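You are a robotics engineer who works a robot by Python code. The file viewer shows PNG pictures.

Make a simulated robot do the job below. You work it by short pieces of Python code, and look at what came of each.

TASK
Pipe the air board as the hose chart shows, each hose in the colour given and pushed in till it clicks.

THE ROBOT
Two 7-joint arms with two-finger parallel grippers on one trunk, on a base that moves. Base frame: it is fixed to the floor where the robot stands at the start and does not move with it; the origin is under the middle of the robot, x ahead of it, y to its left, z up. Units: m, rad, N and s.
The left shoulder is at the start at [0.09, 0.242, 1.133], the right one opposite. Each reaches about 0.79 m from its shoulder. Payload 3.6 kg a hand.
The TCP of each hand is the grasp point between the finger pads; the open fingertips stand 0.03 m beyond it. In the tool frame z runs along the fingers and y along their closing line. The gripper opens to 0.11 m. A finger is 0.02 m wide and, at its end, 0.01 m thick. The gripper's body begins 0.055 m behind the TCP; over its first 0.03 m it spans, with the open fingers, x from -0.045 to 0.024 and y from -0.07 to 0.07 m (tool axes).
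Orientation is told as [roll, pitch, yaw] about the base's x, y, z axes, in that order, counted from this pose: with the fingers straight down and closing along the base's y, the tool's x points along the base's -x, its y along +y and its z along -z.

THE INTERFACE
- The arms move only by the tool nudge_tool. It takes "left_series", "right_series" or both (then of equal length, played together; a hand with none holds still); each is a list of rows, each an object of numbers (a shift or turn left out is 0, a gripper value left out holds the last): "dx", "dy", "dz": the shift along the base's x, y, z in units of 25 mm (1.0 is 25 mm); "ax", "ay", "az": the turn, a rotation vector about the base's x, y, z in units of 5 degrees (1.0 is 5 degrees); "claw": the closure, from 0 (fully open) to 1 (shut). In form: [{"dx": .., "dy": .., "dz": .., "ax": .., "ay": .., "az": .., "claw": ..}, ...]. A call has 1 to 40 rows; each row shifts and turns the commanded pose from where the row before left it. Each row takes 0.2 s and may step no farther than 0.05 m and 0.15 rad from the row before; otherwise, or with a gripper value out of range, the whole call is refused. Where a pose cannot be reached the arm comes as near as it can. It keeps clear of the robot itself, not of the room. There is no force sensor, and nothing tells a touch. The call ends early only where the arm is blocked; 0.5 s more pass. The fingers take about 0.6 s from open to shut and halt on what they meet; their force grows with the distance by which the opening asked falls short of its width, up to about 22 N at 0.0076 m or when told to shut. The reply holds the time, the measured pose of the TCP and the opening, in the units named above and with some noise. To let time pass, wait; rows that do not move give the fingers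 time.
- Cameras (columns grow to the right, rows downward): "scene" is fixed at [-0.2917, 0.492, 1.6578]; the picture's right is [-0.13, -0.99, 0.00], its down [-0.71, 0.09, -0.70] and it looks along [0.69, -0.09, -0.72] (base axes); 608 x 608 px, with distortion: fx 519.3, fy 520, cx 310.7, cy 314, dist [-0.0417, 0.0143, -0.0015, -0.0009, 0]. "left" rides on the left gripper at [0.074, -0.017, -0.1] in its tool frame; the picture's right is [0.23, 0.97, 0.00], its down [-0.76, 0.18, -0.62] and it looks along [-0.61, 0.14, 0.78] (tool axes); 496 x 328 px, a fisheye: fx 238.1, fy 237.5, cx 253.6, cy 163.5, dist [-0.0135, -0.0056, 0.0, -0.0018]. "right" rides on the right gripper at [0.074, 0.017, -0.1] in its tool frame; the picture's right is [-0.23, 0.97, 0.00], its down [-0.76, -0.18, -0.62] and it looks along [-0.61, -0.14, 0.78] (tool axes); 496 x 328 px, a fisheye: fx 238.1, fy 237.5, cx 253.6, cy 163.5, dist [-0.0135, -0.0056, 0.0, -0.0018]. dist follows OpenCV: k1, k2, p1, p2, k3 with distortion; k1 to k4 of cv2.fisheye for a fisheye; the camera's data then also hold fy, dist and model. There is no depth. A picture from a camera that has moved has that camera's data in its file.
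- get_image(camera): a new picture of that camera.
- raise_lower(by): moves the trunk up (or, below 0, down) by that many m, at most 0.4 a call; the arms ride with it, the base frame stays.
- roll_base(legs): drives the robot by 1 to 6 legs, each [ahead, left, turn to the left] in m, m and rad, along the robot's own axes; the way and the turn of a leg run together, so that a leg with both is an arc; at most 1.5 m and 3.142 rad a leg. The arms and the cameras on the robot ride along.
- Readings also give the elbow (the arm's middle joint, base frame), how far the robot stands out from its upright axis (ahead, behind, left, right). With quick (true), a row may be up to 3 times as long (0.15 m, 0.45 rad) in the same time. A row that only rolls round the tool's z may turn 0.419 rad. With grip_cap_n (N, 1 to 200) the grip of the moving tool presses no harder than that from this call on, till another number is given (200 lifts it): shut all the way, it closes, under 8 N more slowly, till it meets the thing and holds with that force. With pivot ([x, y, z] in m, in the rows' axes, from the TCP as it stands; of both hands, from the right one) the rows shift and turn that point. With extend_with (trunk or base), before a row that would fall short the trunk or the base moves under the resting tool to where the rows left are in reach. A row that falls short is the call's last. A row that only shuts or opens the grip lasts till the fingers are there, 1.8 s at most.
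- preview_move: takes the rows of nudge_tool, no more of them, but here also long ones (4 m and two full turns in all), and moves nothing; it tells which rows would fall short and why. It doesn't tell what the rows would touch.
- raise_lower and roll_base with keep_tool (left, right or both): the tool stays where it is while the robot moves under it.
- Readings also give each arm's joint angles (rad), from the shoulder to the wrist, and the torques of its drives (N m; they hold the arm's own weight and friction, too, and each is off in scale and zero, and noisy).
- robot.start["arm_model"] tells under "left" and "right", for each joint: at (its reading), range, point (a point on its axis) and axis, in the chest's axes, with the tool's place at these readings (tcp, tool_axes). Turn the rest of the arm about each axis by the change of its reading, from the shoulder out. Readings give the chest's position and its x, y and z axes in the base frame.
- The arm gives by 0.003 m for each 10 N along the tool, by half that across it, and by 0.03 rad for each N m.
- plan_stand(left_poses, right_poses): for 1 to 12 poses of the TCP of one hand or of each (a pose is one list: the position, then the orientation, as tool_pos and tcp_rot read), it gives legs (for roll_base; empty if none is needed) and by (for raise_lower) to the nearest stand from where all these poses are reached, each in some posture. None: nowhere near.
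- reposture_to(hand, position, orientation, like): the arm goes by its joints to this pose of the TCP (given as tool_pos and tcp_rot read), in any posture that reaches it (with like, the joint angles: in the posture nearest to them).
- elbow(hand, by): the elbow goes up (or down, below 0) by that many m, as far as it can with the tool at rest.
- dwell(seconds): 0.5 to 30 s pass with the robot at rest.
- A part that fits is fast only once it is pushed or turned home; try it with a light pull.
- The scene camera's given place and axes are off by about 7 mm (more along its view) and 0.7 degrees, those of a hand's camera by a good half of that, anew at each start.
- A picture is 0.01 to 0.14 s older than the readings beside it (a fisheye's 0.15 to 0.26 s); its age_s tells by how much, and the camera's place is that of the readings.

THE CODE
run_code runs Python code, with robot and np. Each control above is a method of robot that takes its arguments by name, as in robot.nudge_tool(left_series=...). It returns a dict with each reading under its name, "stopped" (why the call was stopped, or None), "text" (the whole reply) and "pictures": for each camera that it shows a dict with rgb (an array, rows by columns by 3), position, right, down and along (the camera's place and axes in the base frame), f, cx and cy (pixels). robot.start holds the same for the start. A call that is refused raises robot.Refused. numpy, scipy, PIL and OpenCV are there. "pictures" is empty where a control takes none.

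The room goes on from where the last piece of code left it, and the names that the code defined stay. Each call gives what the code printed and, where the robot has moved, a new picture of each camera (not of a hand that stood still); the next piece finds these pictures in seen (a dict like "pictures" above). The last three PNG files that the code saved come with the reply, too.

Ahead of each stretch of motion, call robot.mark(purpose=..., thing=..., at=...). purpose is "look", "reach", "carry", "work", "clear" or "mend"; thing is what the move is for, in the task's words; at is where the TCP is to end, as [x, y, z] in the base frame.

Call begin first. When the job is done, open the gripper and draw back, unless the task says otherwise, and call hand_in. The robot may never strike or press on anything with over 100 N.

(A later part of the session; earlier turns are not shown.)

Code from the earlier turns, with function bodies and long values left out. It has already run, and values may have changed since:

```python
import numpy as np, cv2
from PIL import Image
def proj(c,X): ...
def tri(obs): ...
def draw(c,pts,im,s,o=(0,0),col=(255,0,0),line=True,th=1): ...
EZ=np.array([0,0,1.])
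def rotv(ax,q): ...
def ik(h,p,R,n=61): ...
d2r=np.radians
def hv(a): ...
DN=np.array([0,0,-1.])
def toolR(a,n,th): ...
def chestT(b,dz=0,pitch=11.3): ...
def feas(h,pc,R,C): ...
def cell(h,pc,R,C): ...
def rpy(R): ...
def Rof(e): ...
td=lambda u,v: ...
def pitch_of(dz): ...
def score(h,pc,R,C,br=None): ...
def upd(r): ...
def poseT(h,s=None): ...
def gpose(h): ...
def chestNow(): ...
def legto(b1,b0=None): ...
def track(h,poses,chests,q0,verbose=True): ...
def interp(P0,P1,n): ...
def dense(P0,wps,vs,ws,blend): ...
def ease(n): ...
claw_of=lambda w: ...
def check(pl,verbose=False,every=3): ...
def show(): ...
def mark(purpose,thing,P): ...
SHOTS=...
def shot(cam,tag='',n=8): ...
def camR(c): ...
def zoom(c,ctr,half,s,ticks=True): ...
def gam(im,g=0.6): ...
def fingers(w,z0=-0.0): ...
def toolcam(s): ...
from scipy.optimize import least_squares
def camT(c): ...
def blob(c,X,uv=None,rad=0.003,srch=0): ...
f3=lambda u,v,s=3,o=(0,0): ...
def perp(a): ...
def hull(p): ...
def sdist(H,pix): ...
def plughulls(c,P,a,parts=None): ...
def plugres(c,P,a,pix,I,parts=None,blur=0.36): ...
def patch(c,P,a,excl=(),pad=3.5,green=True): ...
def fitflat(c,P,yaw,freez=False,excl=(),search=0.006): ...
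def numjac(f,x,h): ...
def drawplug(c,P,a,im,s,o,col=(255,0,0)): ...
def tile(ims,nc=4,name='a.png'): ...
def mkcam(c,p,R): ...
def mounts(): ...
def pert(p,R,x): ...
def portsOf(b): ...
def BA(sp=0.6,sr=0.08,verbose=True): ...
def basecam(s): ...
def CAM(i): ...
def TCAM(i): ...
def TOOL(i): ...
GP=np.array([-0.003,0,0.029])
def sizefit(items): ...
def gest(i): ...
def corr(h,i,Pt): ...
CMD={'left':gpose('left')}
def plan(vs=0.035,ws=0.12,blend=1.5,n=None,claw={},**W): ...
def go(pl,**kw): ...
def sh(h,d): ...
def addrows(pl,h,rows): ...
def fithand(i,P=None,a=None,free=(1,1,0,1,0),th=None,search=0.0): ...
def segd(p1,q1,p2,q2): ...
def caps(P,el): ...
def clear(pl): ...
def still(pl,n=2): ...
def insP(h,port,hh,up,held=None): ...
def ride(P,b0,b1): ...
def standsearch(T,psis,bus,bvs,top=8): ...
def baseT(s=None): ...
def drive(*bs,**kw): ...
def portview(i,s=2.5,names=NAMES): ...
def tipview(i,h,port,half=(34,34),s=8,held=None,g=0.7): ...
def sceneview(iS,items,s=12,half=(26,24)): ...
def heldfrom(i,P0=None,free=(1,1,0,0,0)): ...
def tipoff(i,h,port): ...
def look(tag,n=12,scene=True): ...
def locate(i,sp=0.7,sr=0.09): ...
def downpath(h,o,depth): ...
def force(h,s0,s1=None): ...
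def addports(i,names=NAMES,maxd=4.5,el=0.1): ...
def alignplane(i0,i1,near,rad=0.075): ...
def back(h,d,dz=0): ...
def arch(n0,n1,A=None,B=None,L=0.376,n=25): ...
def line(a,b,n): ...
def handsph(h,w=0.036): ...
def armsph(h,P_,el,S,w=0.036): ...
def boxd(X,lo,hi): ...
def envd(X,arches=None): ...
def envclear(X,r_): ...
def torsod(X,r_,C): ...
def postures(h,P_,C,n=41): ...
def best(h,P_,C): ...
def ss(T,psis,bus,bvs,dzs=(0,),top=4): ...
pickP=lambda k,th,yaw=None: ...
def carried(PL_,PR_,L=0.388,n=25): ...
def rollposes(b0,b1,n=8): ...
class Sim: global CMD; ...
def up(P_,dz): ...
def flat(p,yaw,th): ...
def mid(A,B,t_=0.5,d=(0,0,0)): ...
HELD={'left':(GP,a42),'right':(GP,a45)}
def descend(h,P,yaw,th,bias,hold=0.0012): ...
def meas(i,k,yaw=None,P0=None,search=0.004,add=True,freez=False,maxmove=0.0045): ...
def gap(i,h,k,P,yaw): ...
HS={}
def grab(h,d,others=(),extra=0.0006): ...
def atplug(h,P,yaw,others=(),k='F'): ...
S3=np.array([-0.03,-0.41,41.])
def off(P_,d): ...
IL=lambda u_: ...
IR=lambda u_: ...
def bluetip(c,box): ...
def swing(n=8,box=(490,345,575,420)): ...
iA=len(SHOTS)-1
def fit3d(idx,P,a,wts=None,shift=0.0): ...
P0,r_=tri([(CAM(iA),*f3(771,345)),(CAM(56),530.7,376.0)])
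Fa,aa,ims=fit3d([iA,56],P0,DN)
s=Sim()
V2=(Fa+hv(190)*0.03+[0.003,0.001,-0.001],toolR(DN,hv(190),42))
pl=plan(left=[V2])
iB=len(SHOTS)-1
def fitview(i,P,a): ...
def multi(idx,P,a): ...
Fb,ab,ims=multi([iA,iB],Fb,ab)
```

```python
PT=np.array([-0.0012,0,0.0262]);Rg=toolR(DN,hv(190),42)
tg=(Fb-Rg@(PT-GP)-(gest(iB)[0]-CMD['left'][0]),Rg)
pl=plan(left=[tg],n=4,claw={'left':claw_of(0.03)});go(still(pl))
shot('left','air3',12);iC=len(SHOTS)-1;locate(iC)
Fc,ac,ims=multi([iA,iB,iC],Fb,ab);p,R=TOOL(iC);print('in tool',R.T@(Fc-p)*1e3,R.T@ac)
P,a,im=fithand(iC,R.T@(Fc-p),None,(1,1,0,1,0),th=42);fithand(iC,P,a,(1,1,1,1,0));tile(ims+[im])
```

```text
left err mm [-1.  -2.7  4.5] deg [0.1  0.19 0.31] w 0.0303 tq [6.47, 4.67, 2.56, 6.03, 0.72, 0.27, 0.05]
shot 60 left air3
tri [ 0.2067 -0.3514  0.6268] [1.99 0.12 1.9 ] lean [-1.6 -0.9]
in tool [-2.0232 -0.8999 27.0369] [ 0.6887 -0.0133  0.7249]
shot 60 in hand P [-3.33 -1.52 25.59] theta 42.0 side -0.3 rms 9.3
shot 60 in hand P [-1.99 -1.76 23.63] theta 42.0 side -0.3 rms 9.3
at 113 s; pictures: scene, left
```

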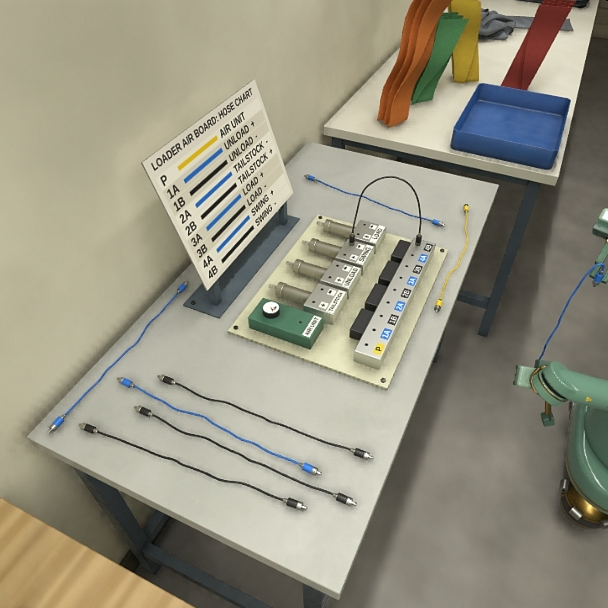

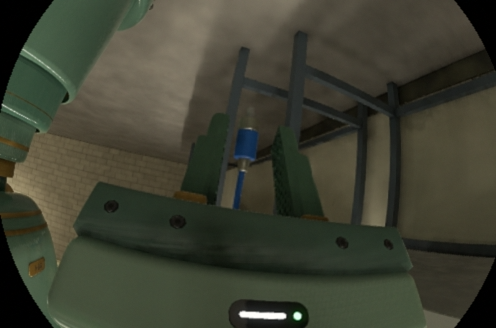

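```python
p,R=TOOL(iC);d=R@np.array([0,-0.0015,0])+[0,0,0.0024]
pl=plan(left=[sh('left',d)],n=2,claw={'left':claw_of(0.02)});addrows(pl,'left',[dict(claw=1.0)]);go(still(pl,1))
shot('left','air closed',16);iD=len(SHOTS)-1;locate(iD)
P,a,im=fithand(iD,np.array([-0.0015,0,0.0268]),None,(1,1,0,0,0),th=43);P2,a2,im2=fithand(iD,P,a,(1,1,1,1,0));tile([gam(im,.7),gam(im2,.7)]);HELD['left']=(P,a);HS['left']=iD
```

```text
left err mm [-2.7 -1.6  4.3] deg [0.01 0.18 0.24] w 0.0125 tq [6.84, 4.44, 2.65, 5.83, 0.75, 0.31, 0.01]
shot 61 left air closed
shot 61 in hand P [-1.29 -0.4  27.02] theta 43.0 side 0.0 rms 12.1
shot 61 in hand P [-0.86 -0.53 26.26] theta 43.0 side 0.7 rms 12.1
at 115 s; pictures: scene, left, a.png
```

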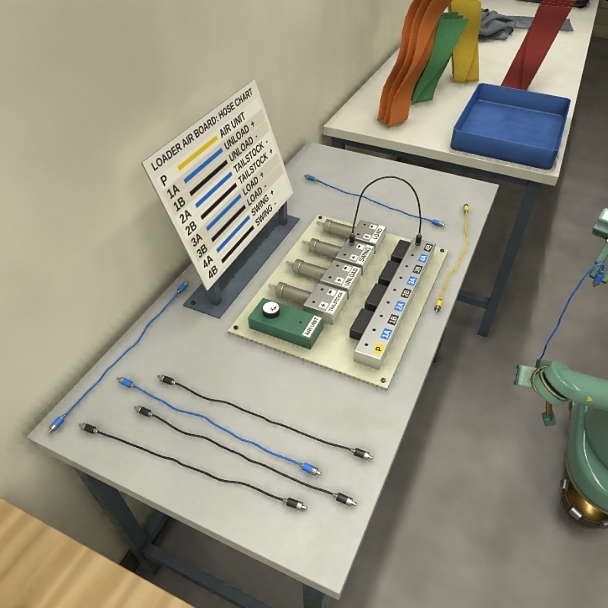

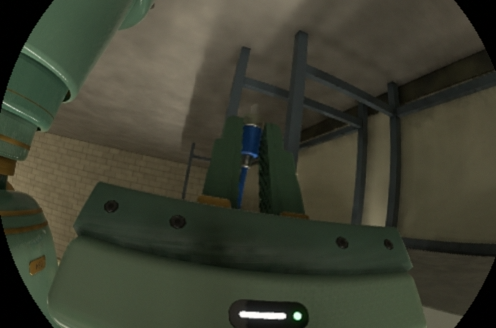

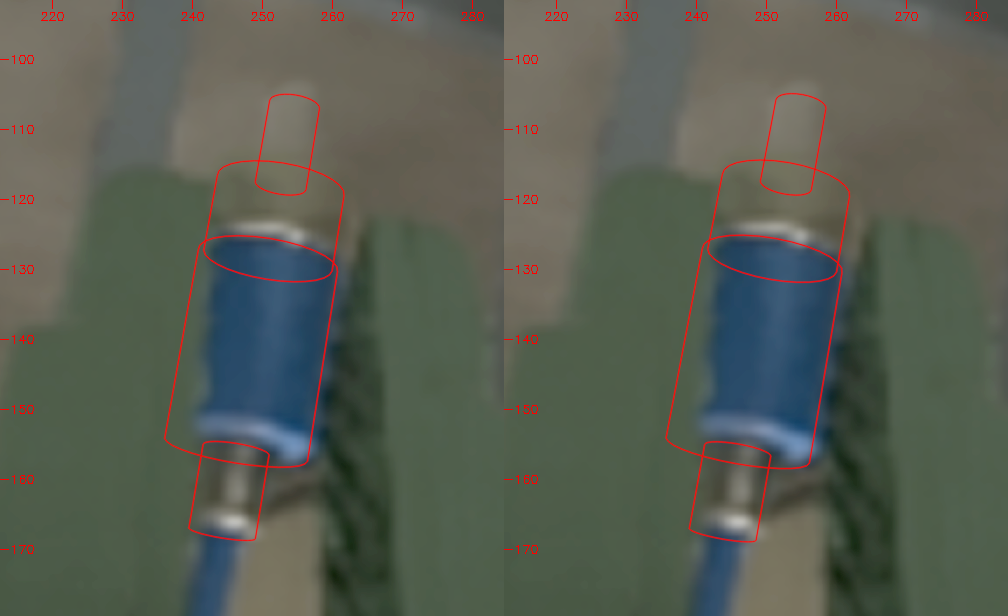

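```python
CL_=ride(off(IL(0.09),[-0.10,0.04,0]),S3,baseT())
wl=[off(mid(CMD['left'],CL_,0.5),[-0.02,0.03,-0.01]),CL_]
s=Sim();s.arms(left=wl)
pl=plan(left=wl,vs=0.025,blend=4);check(pl)
mark('mend','blue hose 3A to LOAD +',CL_)
go(still(pl));show()
iL,iR,iS=look('arch again')
ims=[]
for h,i in(('left',iL),('right',iR)):
    P,a=HELD[h];ct=TCAM(i);im,o=zoom(ct,proj(ct,P)[0],(36,44),6);im=gam(im,.6);drawplug(ct,P,a,im,6,o);ims.append(im)
tile(ims+[zoom(CAM(iS),(535,245),(72,70),4)[0]],3)
```

```text
left rows 13 bad [] mg 0.22 d 0.544 |J6| 1.74 q [ 1.24  0.73 -0.51  1.09  2.65 -2.49 -0.45] el [-0.01 -0.47  1.03]
arms | 
left rows 17 bad [] min margin 0.22 max d 0.544 end q [ 1.24  0.73 -0.51  1.09  2.65 -2.49 -0.45] elbow [-0.01 -0.47  1.03]
preview: every row is in reach
left err mm [-4.5 -4.1  4. ] deg [0.25 0.28 0.41] w 0.0125 tq [15.53, 4.11, 5.11, 3.61, 0.7, 0.48, 0.03]
left G [ 0.1087 -0.2192  0.9598] z [ 0.672 -0.086 -0.735] x [-0.728  0.099 -0.678] w 0.0125 q [ 1.23  0.76 -0.51  1.13  2.66 -2.48 -0.44] el [-0.02 -0.47  1.04]
right G [ 0.2164 -0.3867  0.9554] z [-0.691  0.194 -0.697] x [ 0.674 -0.178 -0.717] w 0.0126 q [ 1.86  0.02 -1.73  1.91 -2.38  0.91 -2.49] el [ 0.65 -0.37  1.16]
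base [ 0.4322 -0.7699 91.0486] chest [ 0.432 -0.703  1.136] t 118.4
shot 62 left arch again
shot 63 right arch again
shot 64 scene arch again
at 120 s; pictures: scene, left, a.png
```

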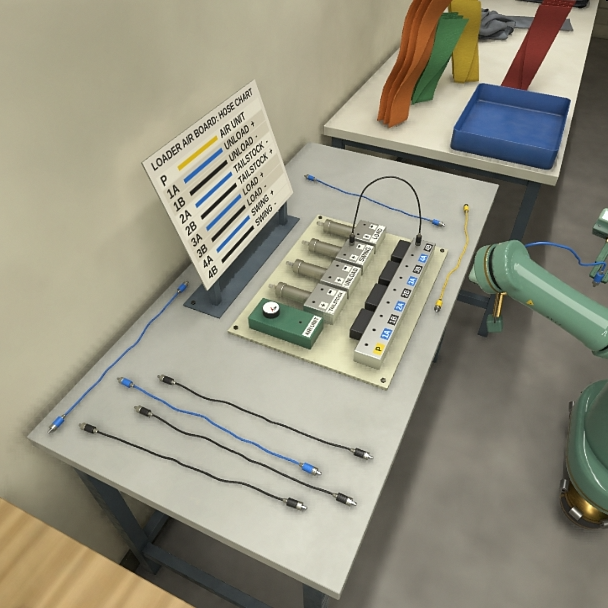

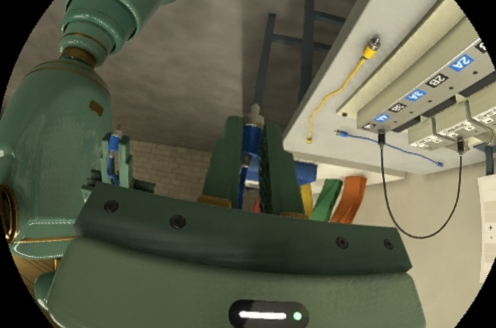

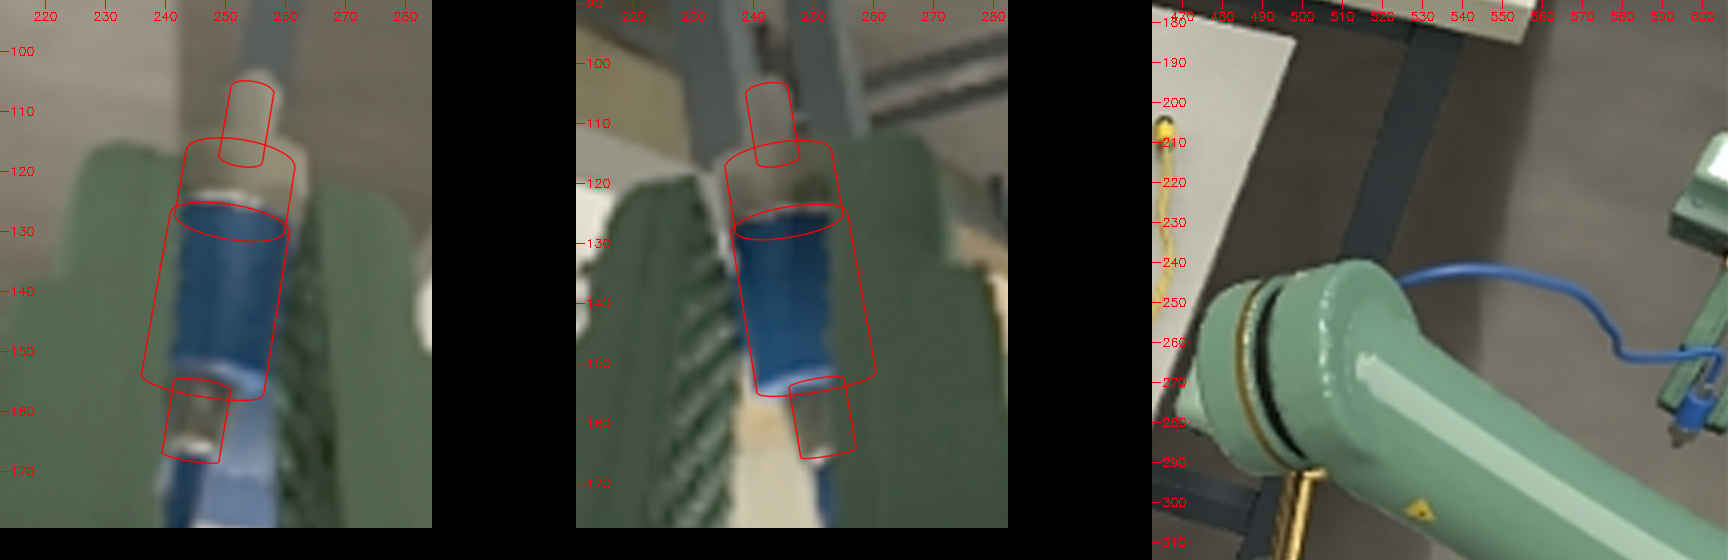

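```python
s=Sim();s.hose=True;s.roll(S3)
mark('carry','blue hose 3A to LOAD +',IL(0))
drive(S3)
iL,iR,iS=look('at S3')
for i in(iL,iR): addports(i);locate(i)
X,k=carried(gest(iL),gest(iR));c=CAM(iS);im,o=zoom(c,(365,215),(90,85),6);draw(c,X,im,6,o);Image.fromarray(im).save('a.png')
tile([portview(iL,2.2),portview(iR,2.2)],1,'b.png')
```

```text
roll | lhand 59 chart@7, slack 190 @0
[[0.14567605248606033, 0.5870216969908894, -0.8735122119353654]]
left G [0.1536 0.196  0.9583] z [ 0.38  -0.562 -0.735] x [-0.406  0.613 -0.678] w 0.0125 q [ 1.23  0.76 -0.51  1.13  2.66 -2.48 -0.44] el [-0.12  0.12  1.03]
right G [0.0981 0.0068 0.9553] z [-0.31   0.648 -0.695] x [ 0.309 -0.623 -0.719] w 0.0126 q [ 1.86  0.02 -1.73  1.91 -2.38  0.91 -2.49] el [ 0.4  -0.31  1.16]
base [-0.0479 -0.4127 42.2614] chest [ 0.004 -0.364  1.136] t 123.1
shot 65 left at S3
shot 66 right at S3
shot 67 scene at S3
shot 65 ports ['P', '1A', '1B', '2A', '2B', '3A', '3B', '4A', 'UNL+', 'UNL-', 'SW+', 'LOAD+', 'LOAD-'] median off [0.11 0.36]
  located 65 [ 0.17 -0.72 -0.31 -0.02 -0.02 -0.07] rms px 0.09
shot 66 ports ['P', '1A', '1B', '2A', '3A', '3B', '4A', 'TAIL+', 'TAIL-', 'UNL+', 'UNL-', 'SW+', 'LOAD+', 'LOAD-'] median off [ 0.22 -0.22]
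  located 66 [-0.55 -0.02  0.15 -0.02  0.05 -0.06] rms px 0.06
at 123 s; pictures: scene, right, left, a.png, b.png
```

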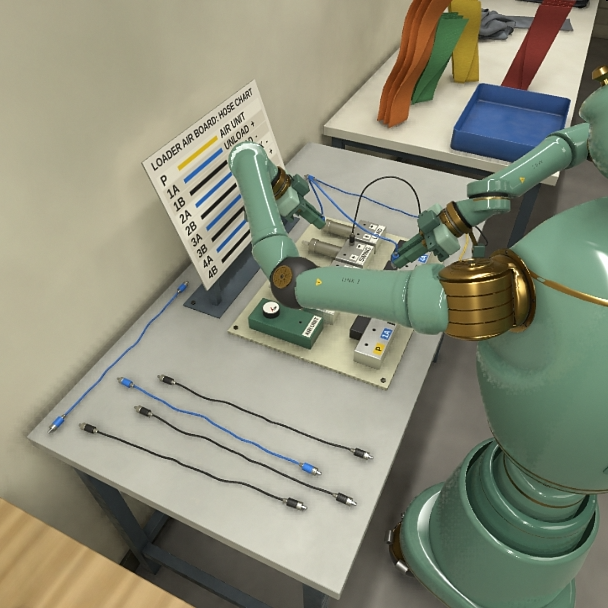

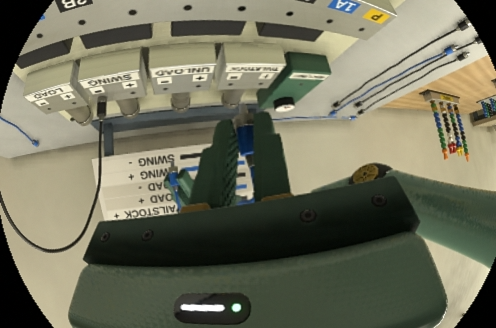

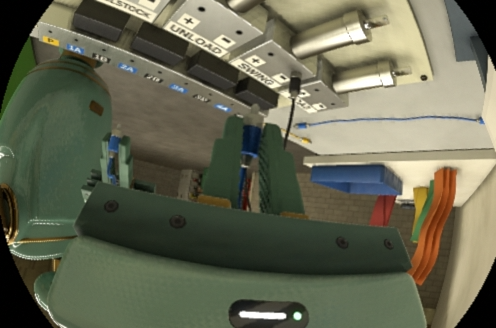

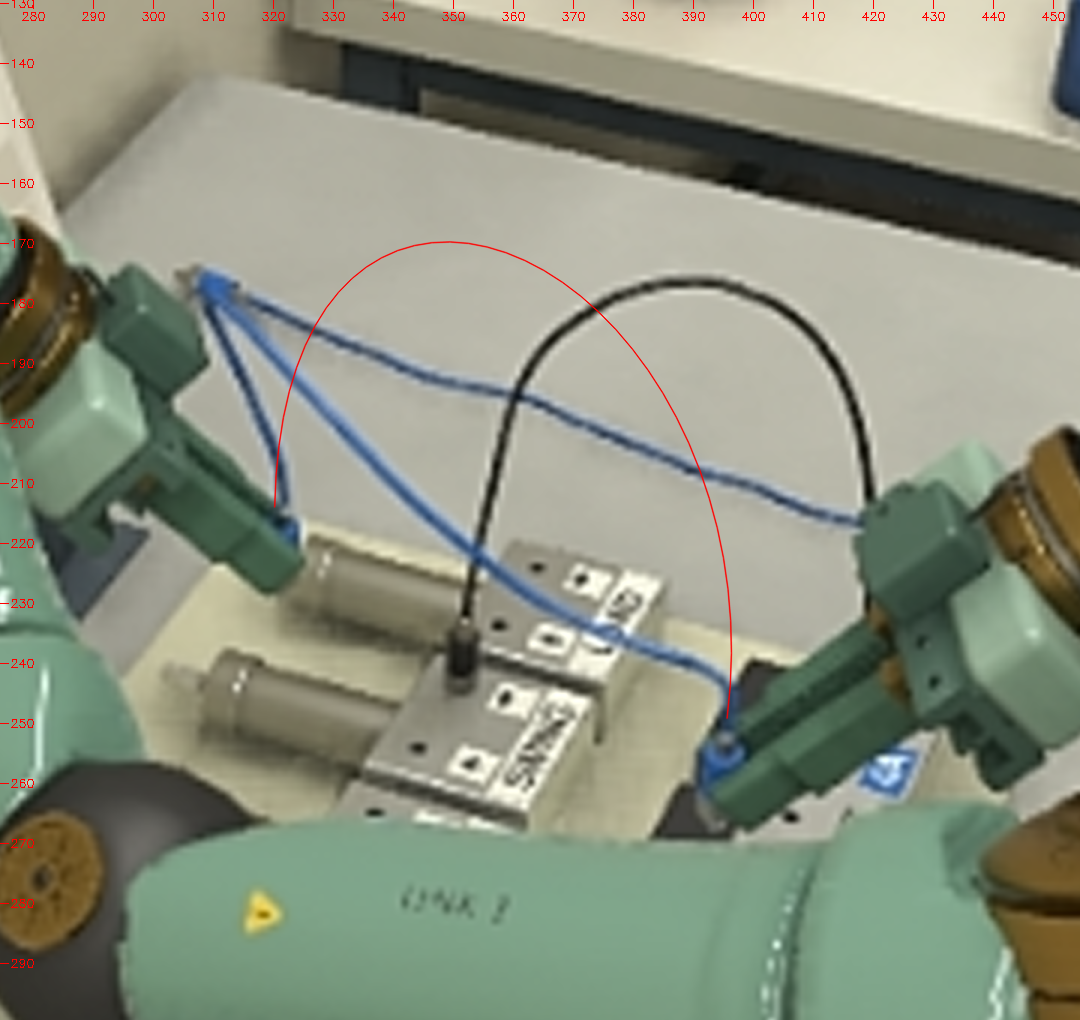

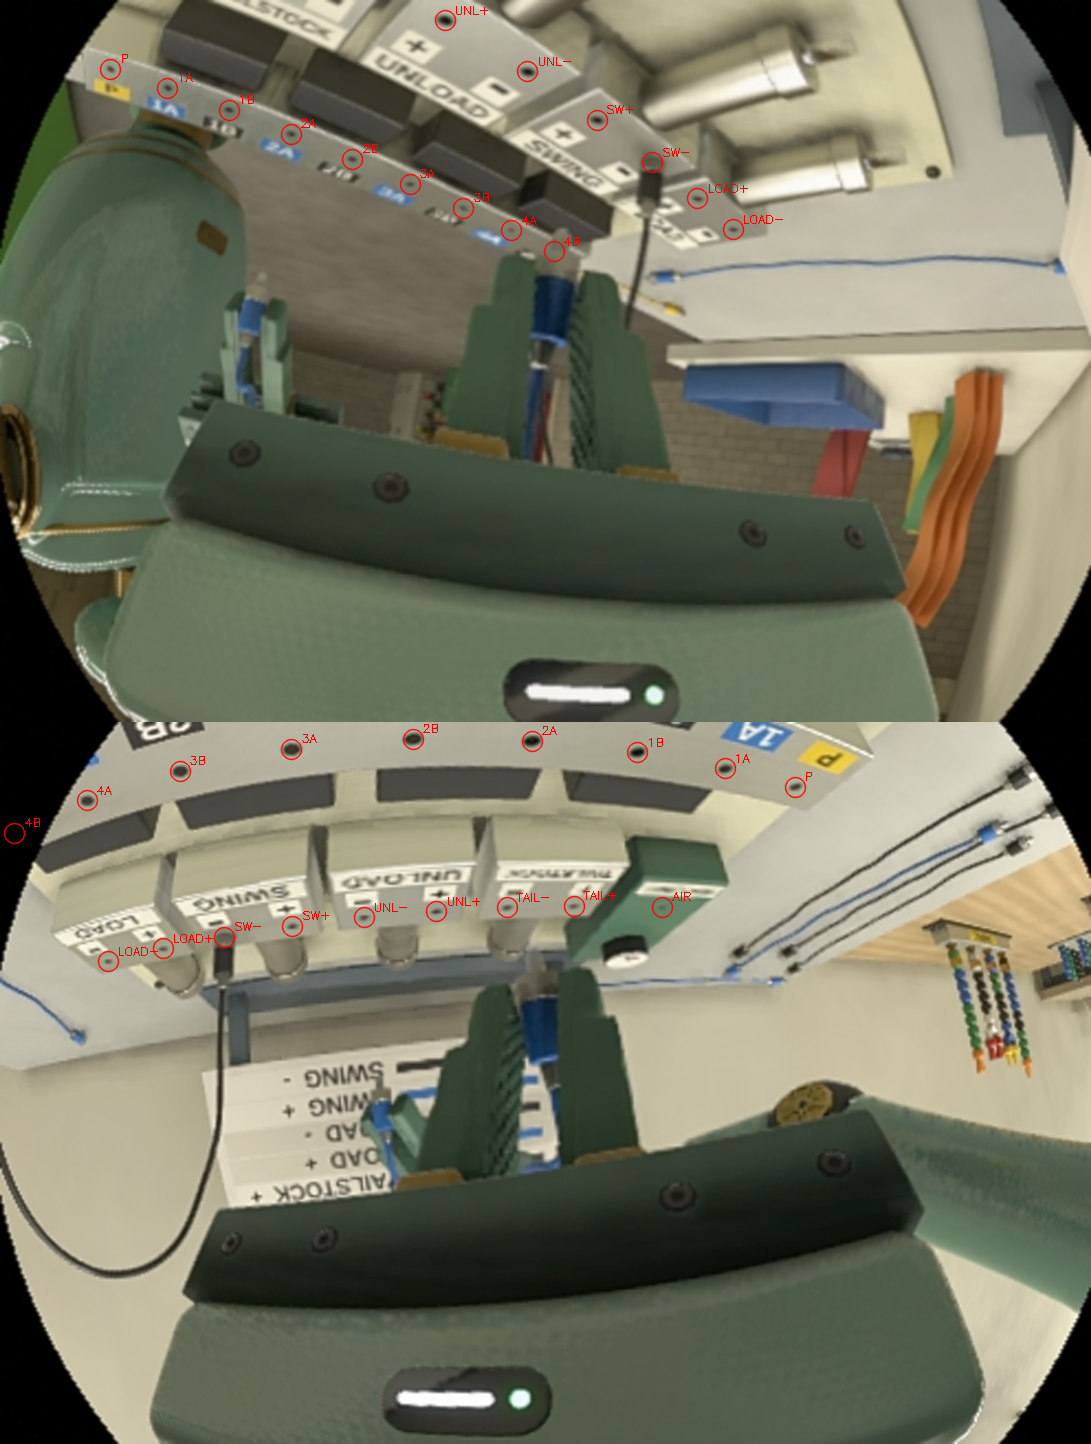

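```python
def tilt(P_,axis_dir,deg):
    """swing the plug's tip toward the horizontal direction axis_dir"""
    ax=np.cross(DN,hv(axis_dir));return (P_[0],rotv(ax,d2r(deg))@P_[1])
BL=np.array([-0.003,-0.002,0.003]);BRt=np.array([-0.001,-0.001,-0.0005])
T1=tilt(off(IL(0.17),[-0.03,0.045,0]),75,15);R1=tilt(off(IR(0.035),[0,-0.005,0]),235,15)
s=Sim();s.hose=True;s.arms(left=[T1],right=[R1]);s.arms(left=[off(IL(0.12),[0.0,0.02,0]),IL(0.012)],right=[IR(0.02),IR(0.012)])
pl=plan(left=[T1],right=[R1],vs=0.025);check(pl)
```

```text
left rows 5 bad [] mg 0.26 d 0.558 |J6| 2.46 q [ 1.51  0.49 -0.51  0.97  2.33 -2.46 -0.48] el [-0.03  0.11  1.08]
    right rows 5 bad [] mg 0.09 d 0.434 |J6| 0.57 q [ 1.94  0.13 -1.96  1.73 -1.61  0.57 -2.91] el [ 0.42 -0.33  1.17]
arms | rhand 42 arch4B@4, slack 186 @4
    left rows 7 bad [] mg 0.40 d 0.586 |J6| 2.20 q [ 1.3   0.35 -0.51  0.72  2.15 -2.2  -0.79] el [-0.    0.08  1.02]
    right rows 7 bad [] mg 0.14 d 0.431 |J6| 0.40 q [ 1.87  0.13 -2.01  1.85 -2.41  0.57 -2.36] el [ 0.42 -0.33  1.15]
arms | lhand 5 arch4B@6, larm 58 arch4B@6, rhand 41 manif@6, hose 5 arch4B@6, slack 187 @1
left rows 7 bad [] min margin 0.24 max d 0.558 end q [ 1.51  0.49 -0.51  0.97  2.33 -2.46 -0.48] elbow [-0.03  0.11  1.08]
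right rows 7 bad [] min margin 0.09 max d 0.434 end q [ 1.94  0.13 -1.96  1.73 -1.61  0.57 -2.91] elbow [ 0.42 -0.33  1.17]
preview: every row is in reach
at 123 s; pictures: scene
```

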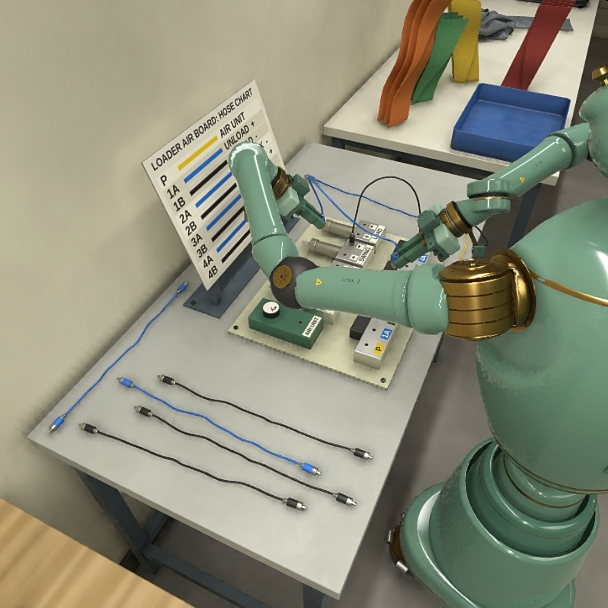

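```python
R1=IR(0.025)
pl=plan(left=[T1],right=[R1],vs=0.025);check(pl);go(still(pl));show()
iL,iR,iS=look('reshape')
for i in(iL,iR): addports(i);locate(i)
X,k=carried(gest(iL),gest(iR));c=CAM(iS);im,o=zoom(c,(375,205),(90,85),6);draw(c,X,im,6,o);Image.fromarray(im).save('a.png')
```

```text
left rows 7 bad [] min margin 0.24 max d 0.558 end q [ 1.51  0.49 -0.51  0.97  2.33 -2.46 -0.48] elbow [-0.03  0.11  1.08]
right rows 7 bad [] min margin 0.33 max d 0.406 end q [ 1.7   0.2  -1.79  1.86 -2.38  0.78 -2.67] elbow [ 0.43 -0.35  1.1 ]
preview: every row is in reach
left err mm [-4.5  0.5  6.7] deg [ 0.32 -0.12  0.28] w 0.0125 tq [17.97, 1.22, 4.35, 4.3, 0.54, 0.55, 0.04]
right err mm [ 0.5 -3.3 -0. ] deg [ 0.5   0.06 -0.4 ] w 0.0126 tq [16.04, -0.96, 7.55, 1.06, -0.29, -0.46, 0.02]
left G [0.256  0.1963 1.0425] z [ 0.418 -0.374 -0.828] x [-0.349  0.776 -0.526] w 0.0125 q [ 1.52  0.51 -0.54  0.98  2.35 -2.45 -0.48] el [-0.04  0.11  1.09]
right G [0.1763 0.0001 0.8901] z [-0.297  0.652 -0.697] x [ 0.292 -0.633 -0.717] w 0.0126 q [ 1.75  0.2  -1.84  1.88 -2.4   0.74 -2.58] el [ 0.43 -0.35  1.12]
base [-0.0477 -0.4132 42.3075] chest [ 0.003 -0.366  1.136] t 125.2
shot 68 left reshape
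shot 69 right reshape
shot 70 scene reshape
shot 68 ports ['1B', '2A', '2B', '3A', '3B', '4A', 'LOAD+', 'LOAD-'] median off [0.98 0.54]
  located 68 [-0.64 -0.53 -0.82  0.13 -0.02 -0.17] rms px 0.05
shot 69 ports ['P', '1A', '1B', '2A', '2B', '3A', '3B', '4A'] median off [-0.46 -0.5 ]
  located 69 [ 0.34  0.5  -0.37 -0.02  0.01  0.  ] rms px 0.03
at 125 s; pictures: scene, right, left, a.png
```

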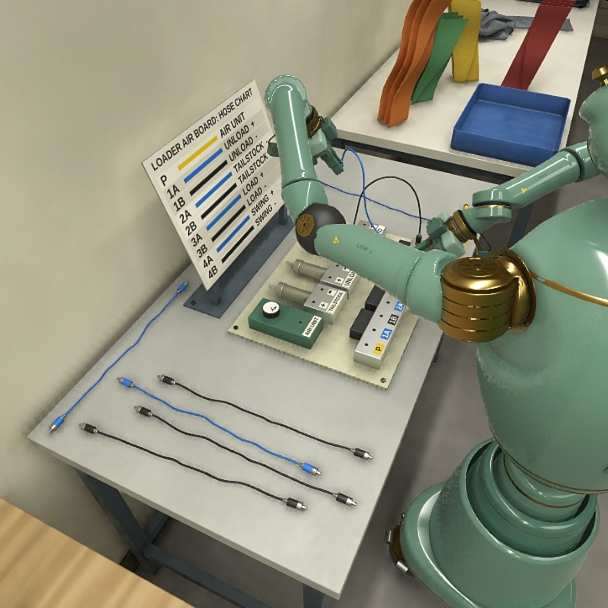

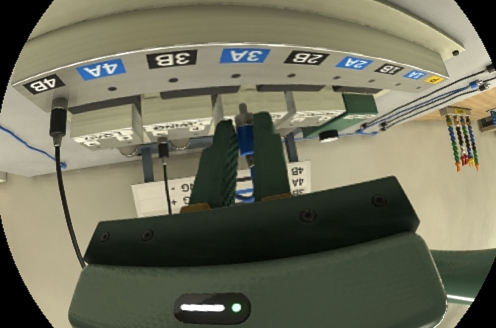

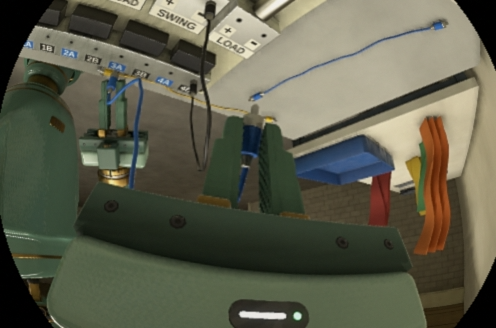

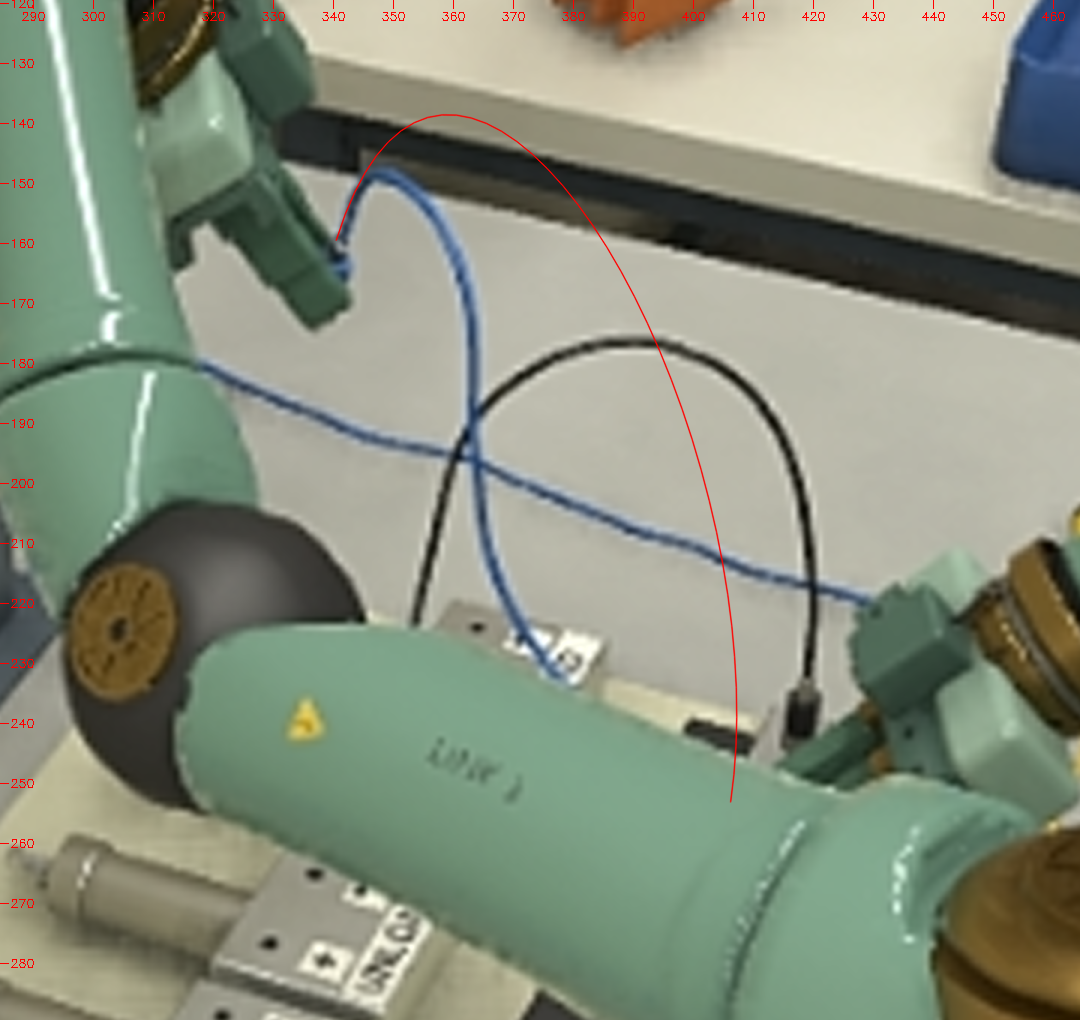

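```python
Nt=gest(iR)[0]+[0,0,0.0205]
def Fpose(head,hor,ver,tipel,hh):
    a_=hv(head)*np.cos(d2r(tipel))+EZ*np.sin(d2r(tipel));tail=Nt+hv(head)*hor+[0,0,ver]
    R=toolR(DN,hv(hh),43);R=rotv(np.cross(DN,hv(head)),d2r(90+tipel))@R
    return tail+a_*0.0205,R
W1=Fpose(78,0.18,0.313,15,100);W2=Fpose(76,0.22,0.235,-22,108);W3=Fpose(70,0.225,0.13,-60,116);W4=off(IL(0.075),[-0.003,0.025,0])
print(W1[0],W2[0],W3[0],W4[0])
s=Sim();s.hose=True;s.arms(left=[W1]);s.arms(left=[W2,W3,W4]);s.arms(left=[IL(0.012)])
pl=plan(left=[W1],vs=0.025);check(pl)
print(np.round([np.linalg.norm(p_[0]-p_[1]@HELD['left'][1]*0.0205-Nt) for p_ in pl[1]['left']],3))
```

```text
[0.2171 0.1944 1.2292] [0.2334 0.2309 1.1382] [0.256  0.2201 1.0232] [0.2875 0.1758 0.9408]
    left rows 16 bad [] mg 0.33 d 0.555 |J6| 2.43 q [ 1.74  0.68 -0.85  1.96  1.55 -2.5  -0.74] el [-0.08  0.13  1.14]
arms | rhand 54 manif@0, slack 135 @15
    left rows 18 bad [] mg 0.38 d 0.596 |J6| 2.18 q [ 1.52  0.36 -0.68  0.5   2.33 -2.27 -0.8 ] el [0.01 0.09 1.08]
arms | lhand 29 arch4B@17, rhand 54 manif@0, hose 46 arch4B@17, slack 140 @0
    left rows 3 bad [] mg 0.54 d 0.592 |J6| 2.11 q [ 1.34  0.38 -0.68  0.69  2.25 -2.11 -0.86] el [-0.01  0.09  1.03]
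arms | lhand 5 arch4B@2, larm 58 arch4B@2, rhand 54 manif@0, hose 6 arch4B@2, slack 188 @0
left rows 16 bad [] min margin 0.33 max d 0.555 end q [ 1.74  0.68 -0.85  1.96  1.55 -2.5  -0.74] elbow [-0.08  0.13  1.14]
preview: every row is in reach
[0.256 0.26  0.266 0.271 0.278 0.284 0.291 0.299 0.307 0.315 0.323 0.331 0.34  0.35  0.357 0.361]
at 125 s; pictures: scene
```

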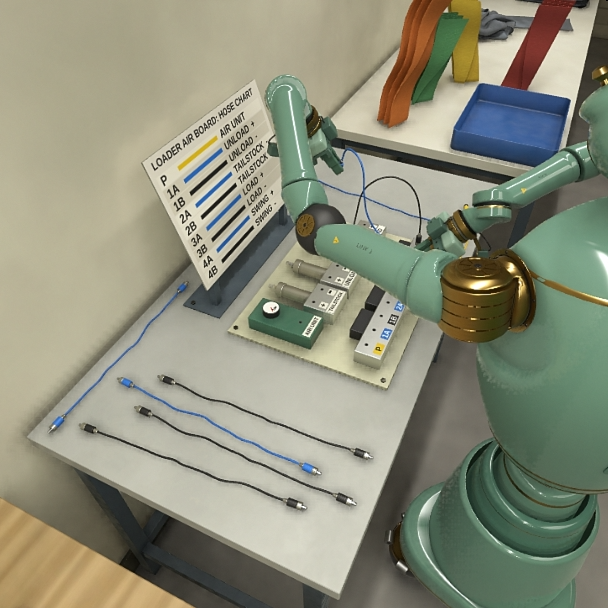

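```python
W1=off(W1,[0,0,-0.004]);pl=plan(left=[W1],vs=0.025)
mark('mend','blue hose, kink',W1)
go(still(pl));show()
iL,iR,iS=look('straight')
c=CAM(iS);im,o=zoom(c,(370,170),(95,110),4);tile([im,cv2.resize(gam(SHOTS[iR]['c']['rgb'],.7)[60:240,160:340],None,fx=4.8,fy=4.8,interpolation=cv2.INTER_CUBIC)],2)
```

```text
left err mm [-5.7 -0.1  6.7] deg [ 0.4  -0.63 -0.08] w 0.0125 tq [13.17, 0.5, 6.38, -0.62, -0.56, -0.23, -0.03]
left G [0.2114 0.1943 1.2319] z [ 0.436  0.8   -0.411] x [-0.176  0.524  0.833] w 0.0125 q [ 1.77  0.72 -0.88  1.98  1.56 -2.47 -0.74] el [-0.09  0.13  1.15]
right G [0.1763 0.0001 0.8905] z [-0.297  0.652 -0.697] x [ 0.292 -0.633 -0.717] w 0.0126 q [ 1.75  0.2  -1.84  1.88 -2.4   0.74 -2.57] el [ 0.44 -0.35  1.12]
base [-0.0477 -0.4132 42.3019] chest [ 0.004 -0.367  1.134] t 129.0
shot 71 left straight
shot 72 right straight
shot 73 scene straight
at 129 s; pictures: scene, left, a.png
```

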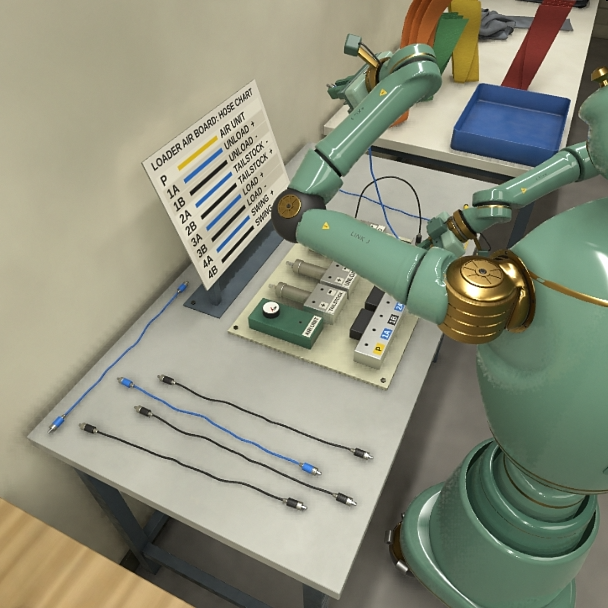

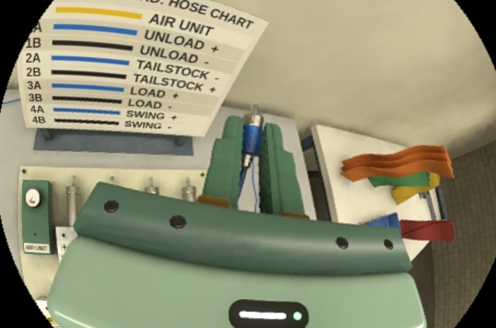

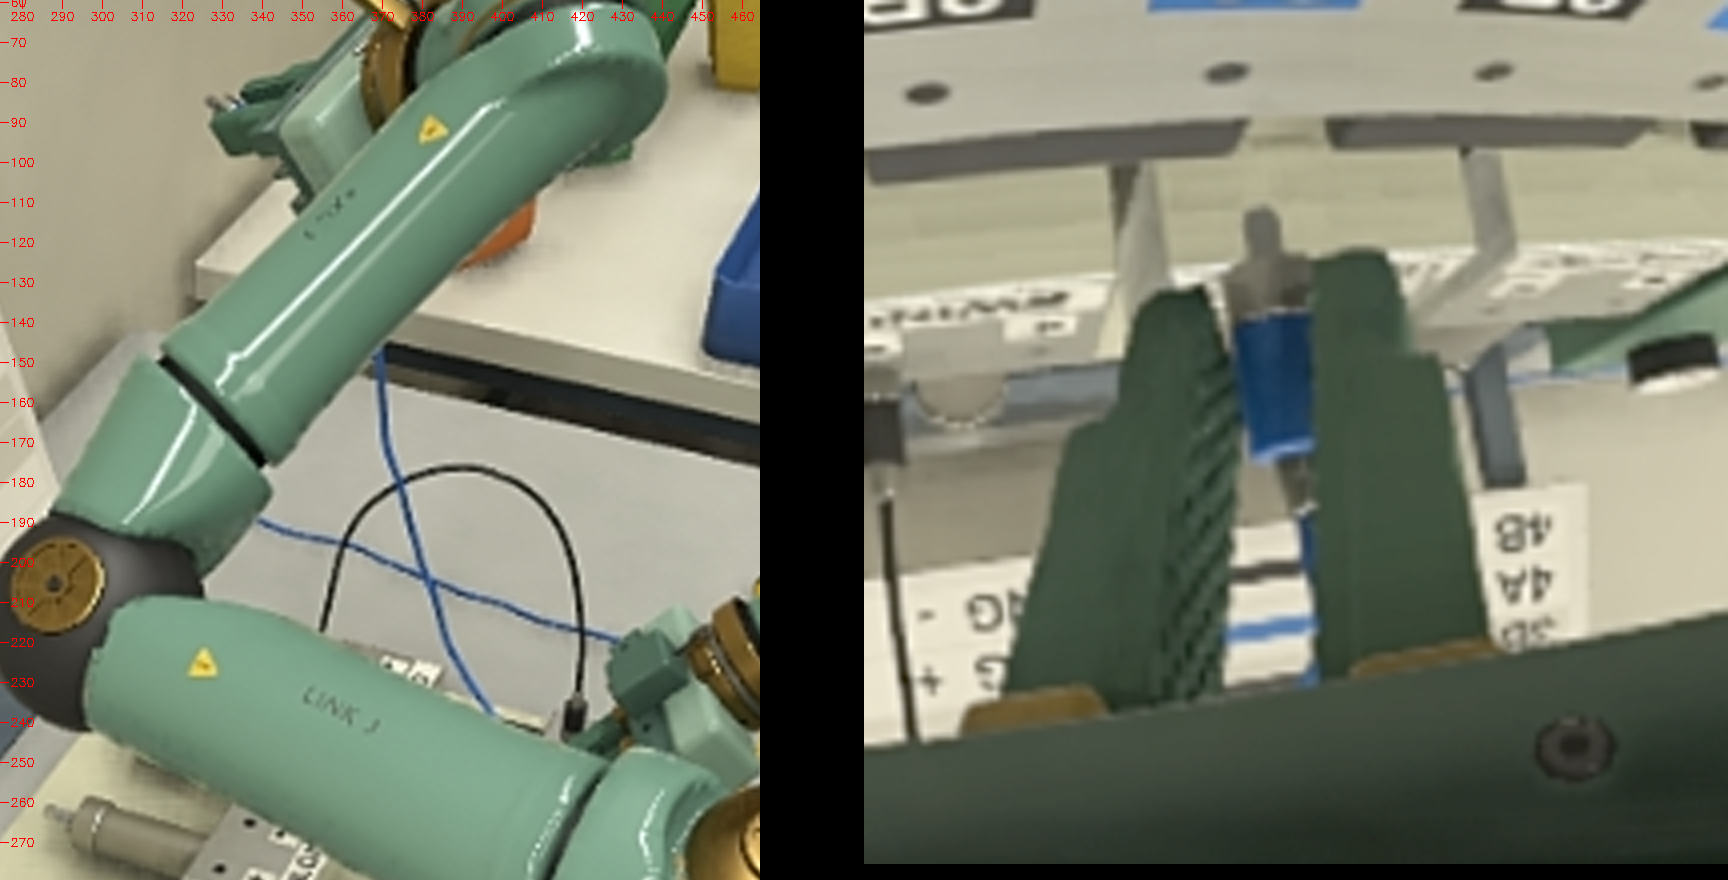

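```python
NS=20;LH=0.386;ds=LH/NS
def rodstep(th0,a0,a1,end,Lg,k0,load=None):
    """segment headings th; clamped headings a0,a1; end position (x,z). load: free end with that weight (in hose lengths)"""
    cur=lambda th,e0,e1:np.diff(np.r_[e0,th,e1])
    th=th0[0].copy();c0=th0[1];n=NS;D=np.zeros((n+1,n));D[np.arange(n),np.arange(n)]=1;D[np.arange(1,n+1),np.arange(n)]=-1
    wt=(np.arange(n)[::-1]+.5)*ds+(load or 0);g=1/Lg**3;eps=2e-3;msk=np.ones(n+1)
    if load: msk[-1]=0
    def E(th):
        c=cur(th,a0,a1);dc=c-c0;e=(msk*(.5*c*c/ds+k0*np.sqrt(dc*dc+eps*eps))).sum()+g*ds*(wt*np.sin(th)).sum()
        gr=D.T@(msk*(c/ds+k0*dc/np.sqrt(dc*dc+eps*eps)))+g*ds*wt*np.cos(th)
        H=D.T@((msk*(1/ds+k0/np.sqrt(dc*dc+eps*eps)))[:,None]*D)+np.diag(np.abs(g*ds*wt*np.sin(th)))
        return e,gr,H
    for it in range(60):
        e,gr,H=E(th)
        if load: st=-np.linalg.solve(H,gr)
        else:
            J=np.array([-np.sin(th),np.cos(th)])*ds;r=np.array([np.cos(th).sum(),np.sin(th).sum()])*ds-end
            st=np.linalg.solve(np.block([[H+20*np.eye(n),J.T],[J,-1e-9*np.eye(2)]]),np.r_[-gr,-r])[:n]
        m=np.abs(st).max();th=th+st*min(1,0.08/max(m,1e-9))
        if m<2e-4: break
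    return th,cur(th,a0,a1)
def rodxy(S_): return np.vstack([[0,0],np.cumsum(np.c_[np.cos(S_[0]),np.sin(S_[0])]*ds,0)])
def rodpath(S_,keys,Lg,k0,n=14):
    out=[]
    for A,B in zip(keys[:-1],keys[1:]):
        for t_ in np.linspace(0,1,n+1)[1:]:
            x=np.array(A)*(1-t_)+np.array(B)*t_;S_=rodstep(S_,d2r(x[2]),d2r(x[3]),x[:2],Lg,k0)
        out.append(S_)
    return out
def history(Lg,k0,load):
    th=np.linspace(np.pi/2,-np.pi/2,NS);S_=(th,np.diff(np.r_[np.pi/2,th,-np.pi/2]))
    for _ in range(12): S_=rodstep(S_,np.pi/2,0,None,Lg,k0,load)
    e=rodxy(S_)[-1];S_=(S_[0],np.diff(np.r_[np.pi/2,S_[0],-np.pi/2]))
    return [S_]+rodpath(S_,[[e[0],e[1],90,-90],[0.125,-0.17,90,-90],[0.197,0.003,90,-90],[0.207,0.152,90,-75],[0.178,0.316,90,15]],Lg,k0)
def plot(list_,w=330,h=520,org=(40,300),sc=700,name=''):
    im=np.full((h,w,3),255,np.uint8);cols=[(0,0,0),(200,0,0),(0,150,0),(0,0,255),(200,0,200),(0,150,150),(150,100,0)]
    for j,S_ in enumerate(list_):
        p=rodxy(S_)*[sc,-sc]+org;cv2.polylines(im,[np.round(p*16).astype(np.int32)],False,cols[j%7],1,cv2.LINE_AA,4)
    cv2.putText(im,name,(5,15),0,.5,(0,0,0));return im
ims=[];HIS={}
for Lg in(0.06,0.09,0.13):
    for k0 in(5,15,30,50):
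        HIS[Lg,k0]=history(Lg,k0,1.5);ims.append(plot(HIS[Lg,k0],w=260,h=500,org=(30,250),name=f'Lg {Lg} k0 {k0}'))
tile(ims,6)
```

```text
at 129 s; pictures: a.png
```

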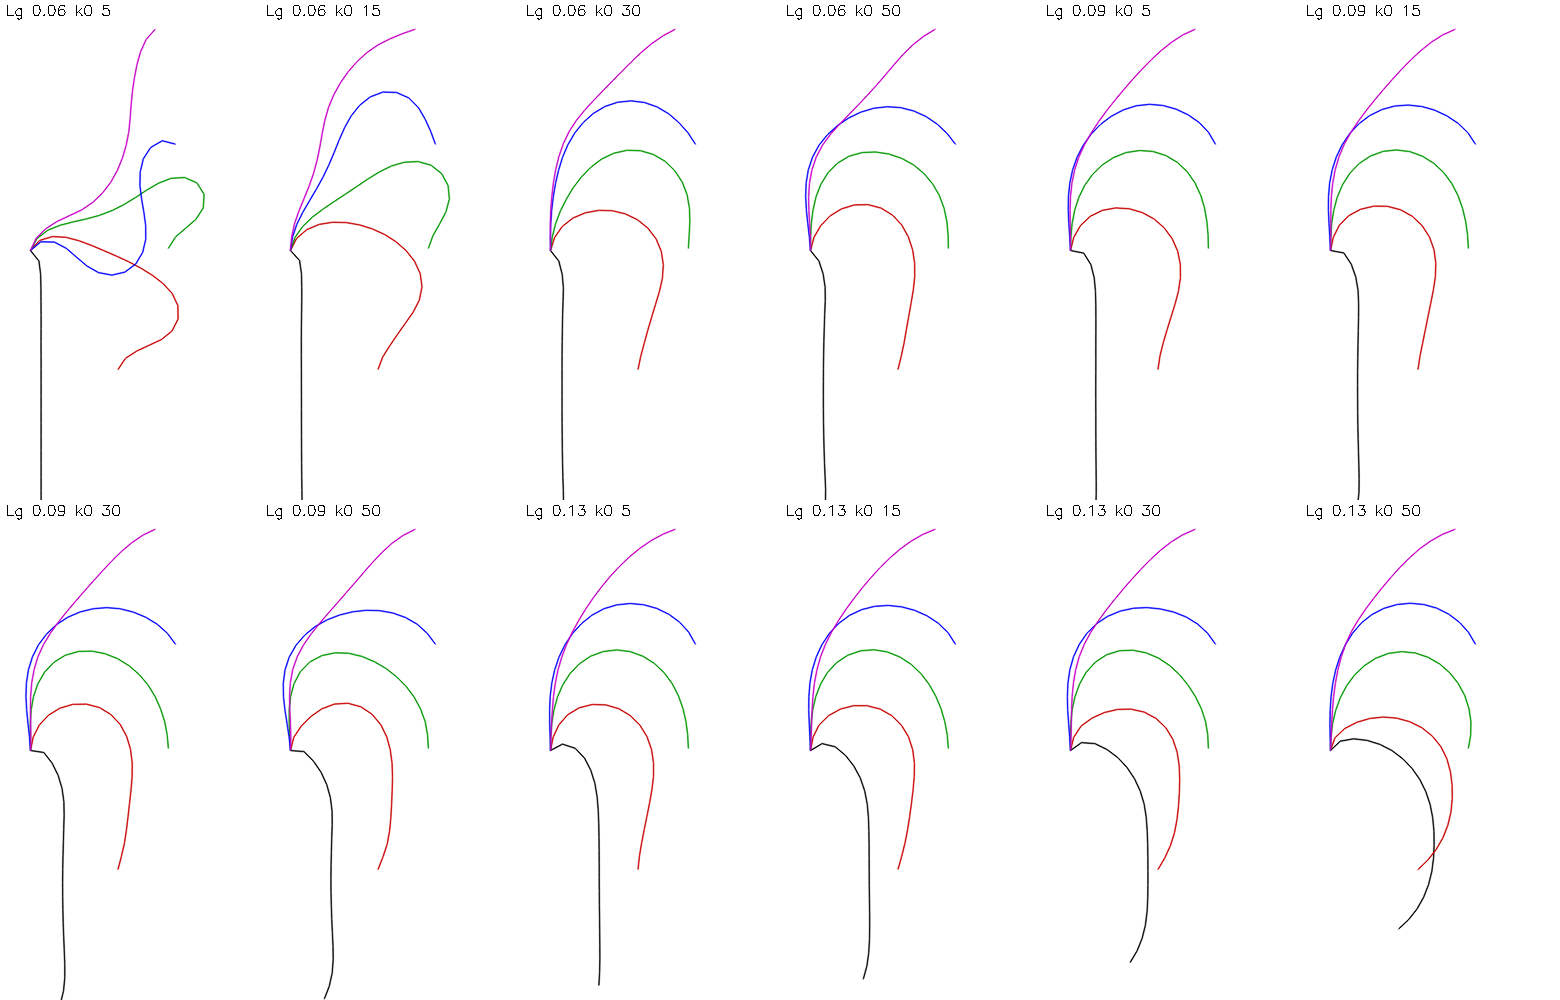

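```python
def first(Lg,k0):
    S_=(np.zeros(NS)+np.sin(np.linspace(0,2*np.pi,NS))*0.02+np.linspace(.02,-.02,NS),np.zeros(NS+1))
    S_=rodpath(S_,[[0.385,0,0,0],[0.362,-0.05,44,0]],0.2,k0,6)[-1]
    return [S_]+rodpath(S_,[[0.362,-0.05,44,0],[0.35,-0.045,44,0],[0.255,-0.022,67,-45],[0.164,0,90,-90]],Lg,k0,10)
ims=[];G=[(0.055,8),(0.055,12),(0.06,8),(0.06,11),(0.065,5),(0.065,8),(0.07,3),(0.07,5)]
for Lg,k0 in G:
    HIS[Lg,k0]=history(Lg,k0,1.5);ims.append(plot(HIS[Lg,k0][1:],w=220,h=350,org=(30,250),name=f'Lg {Lg} k0 {k0}'))
for Lg,k0 in G: ims.append(plot(first(Lg,k0),w=220,h=350,org=(10,250),sc=550,name='first hose'))
tile(ims,8)
```

```text
at 129 s; pictures: a.png
```

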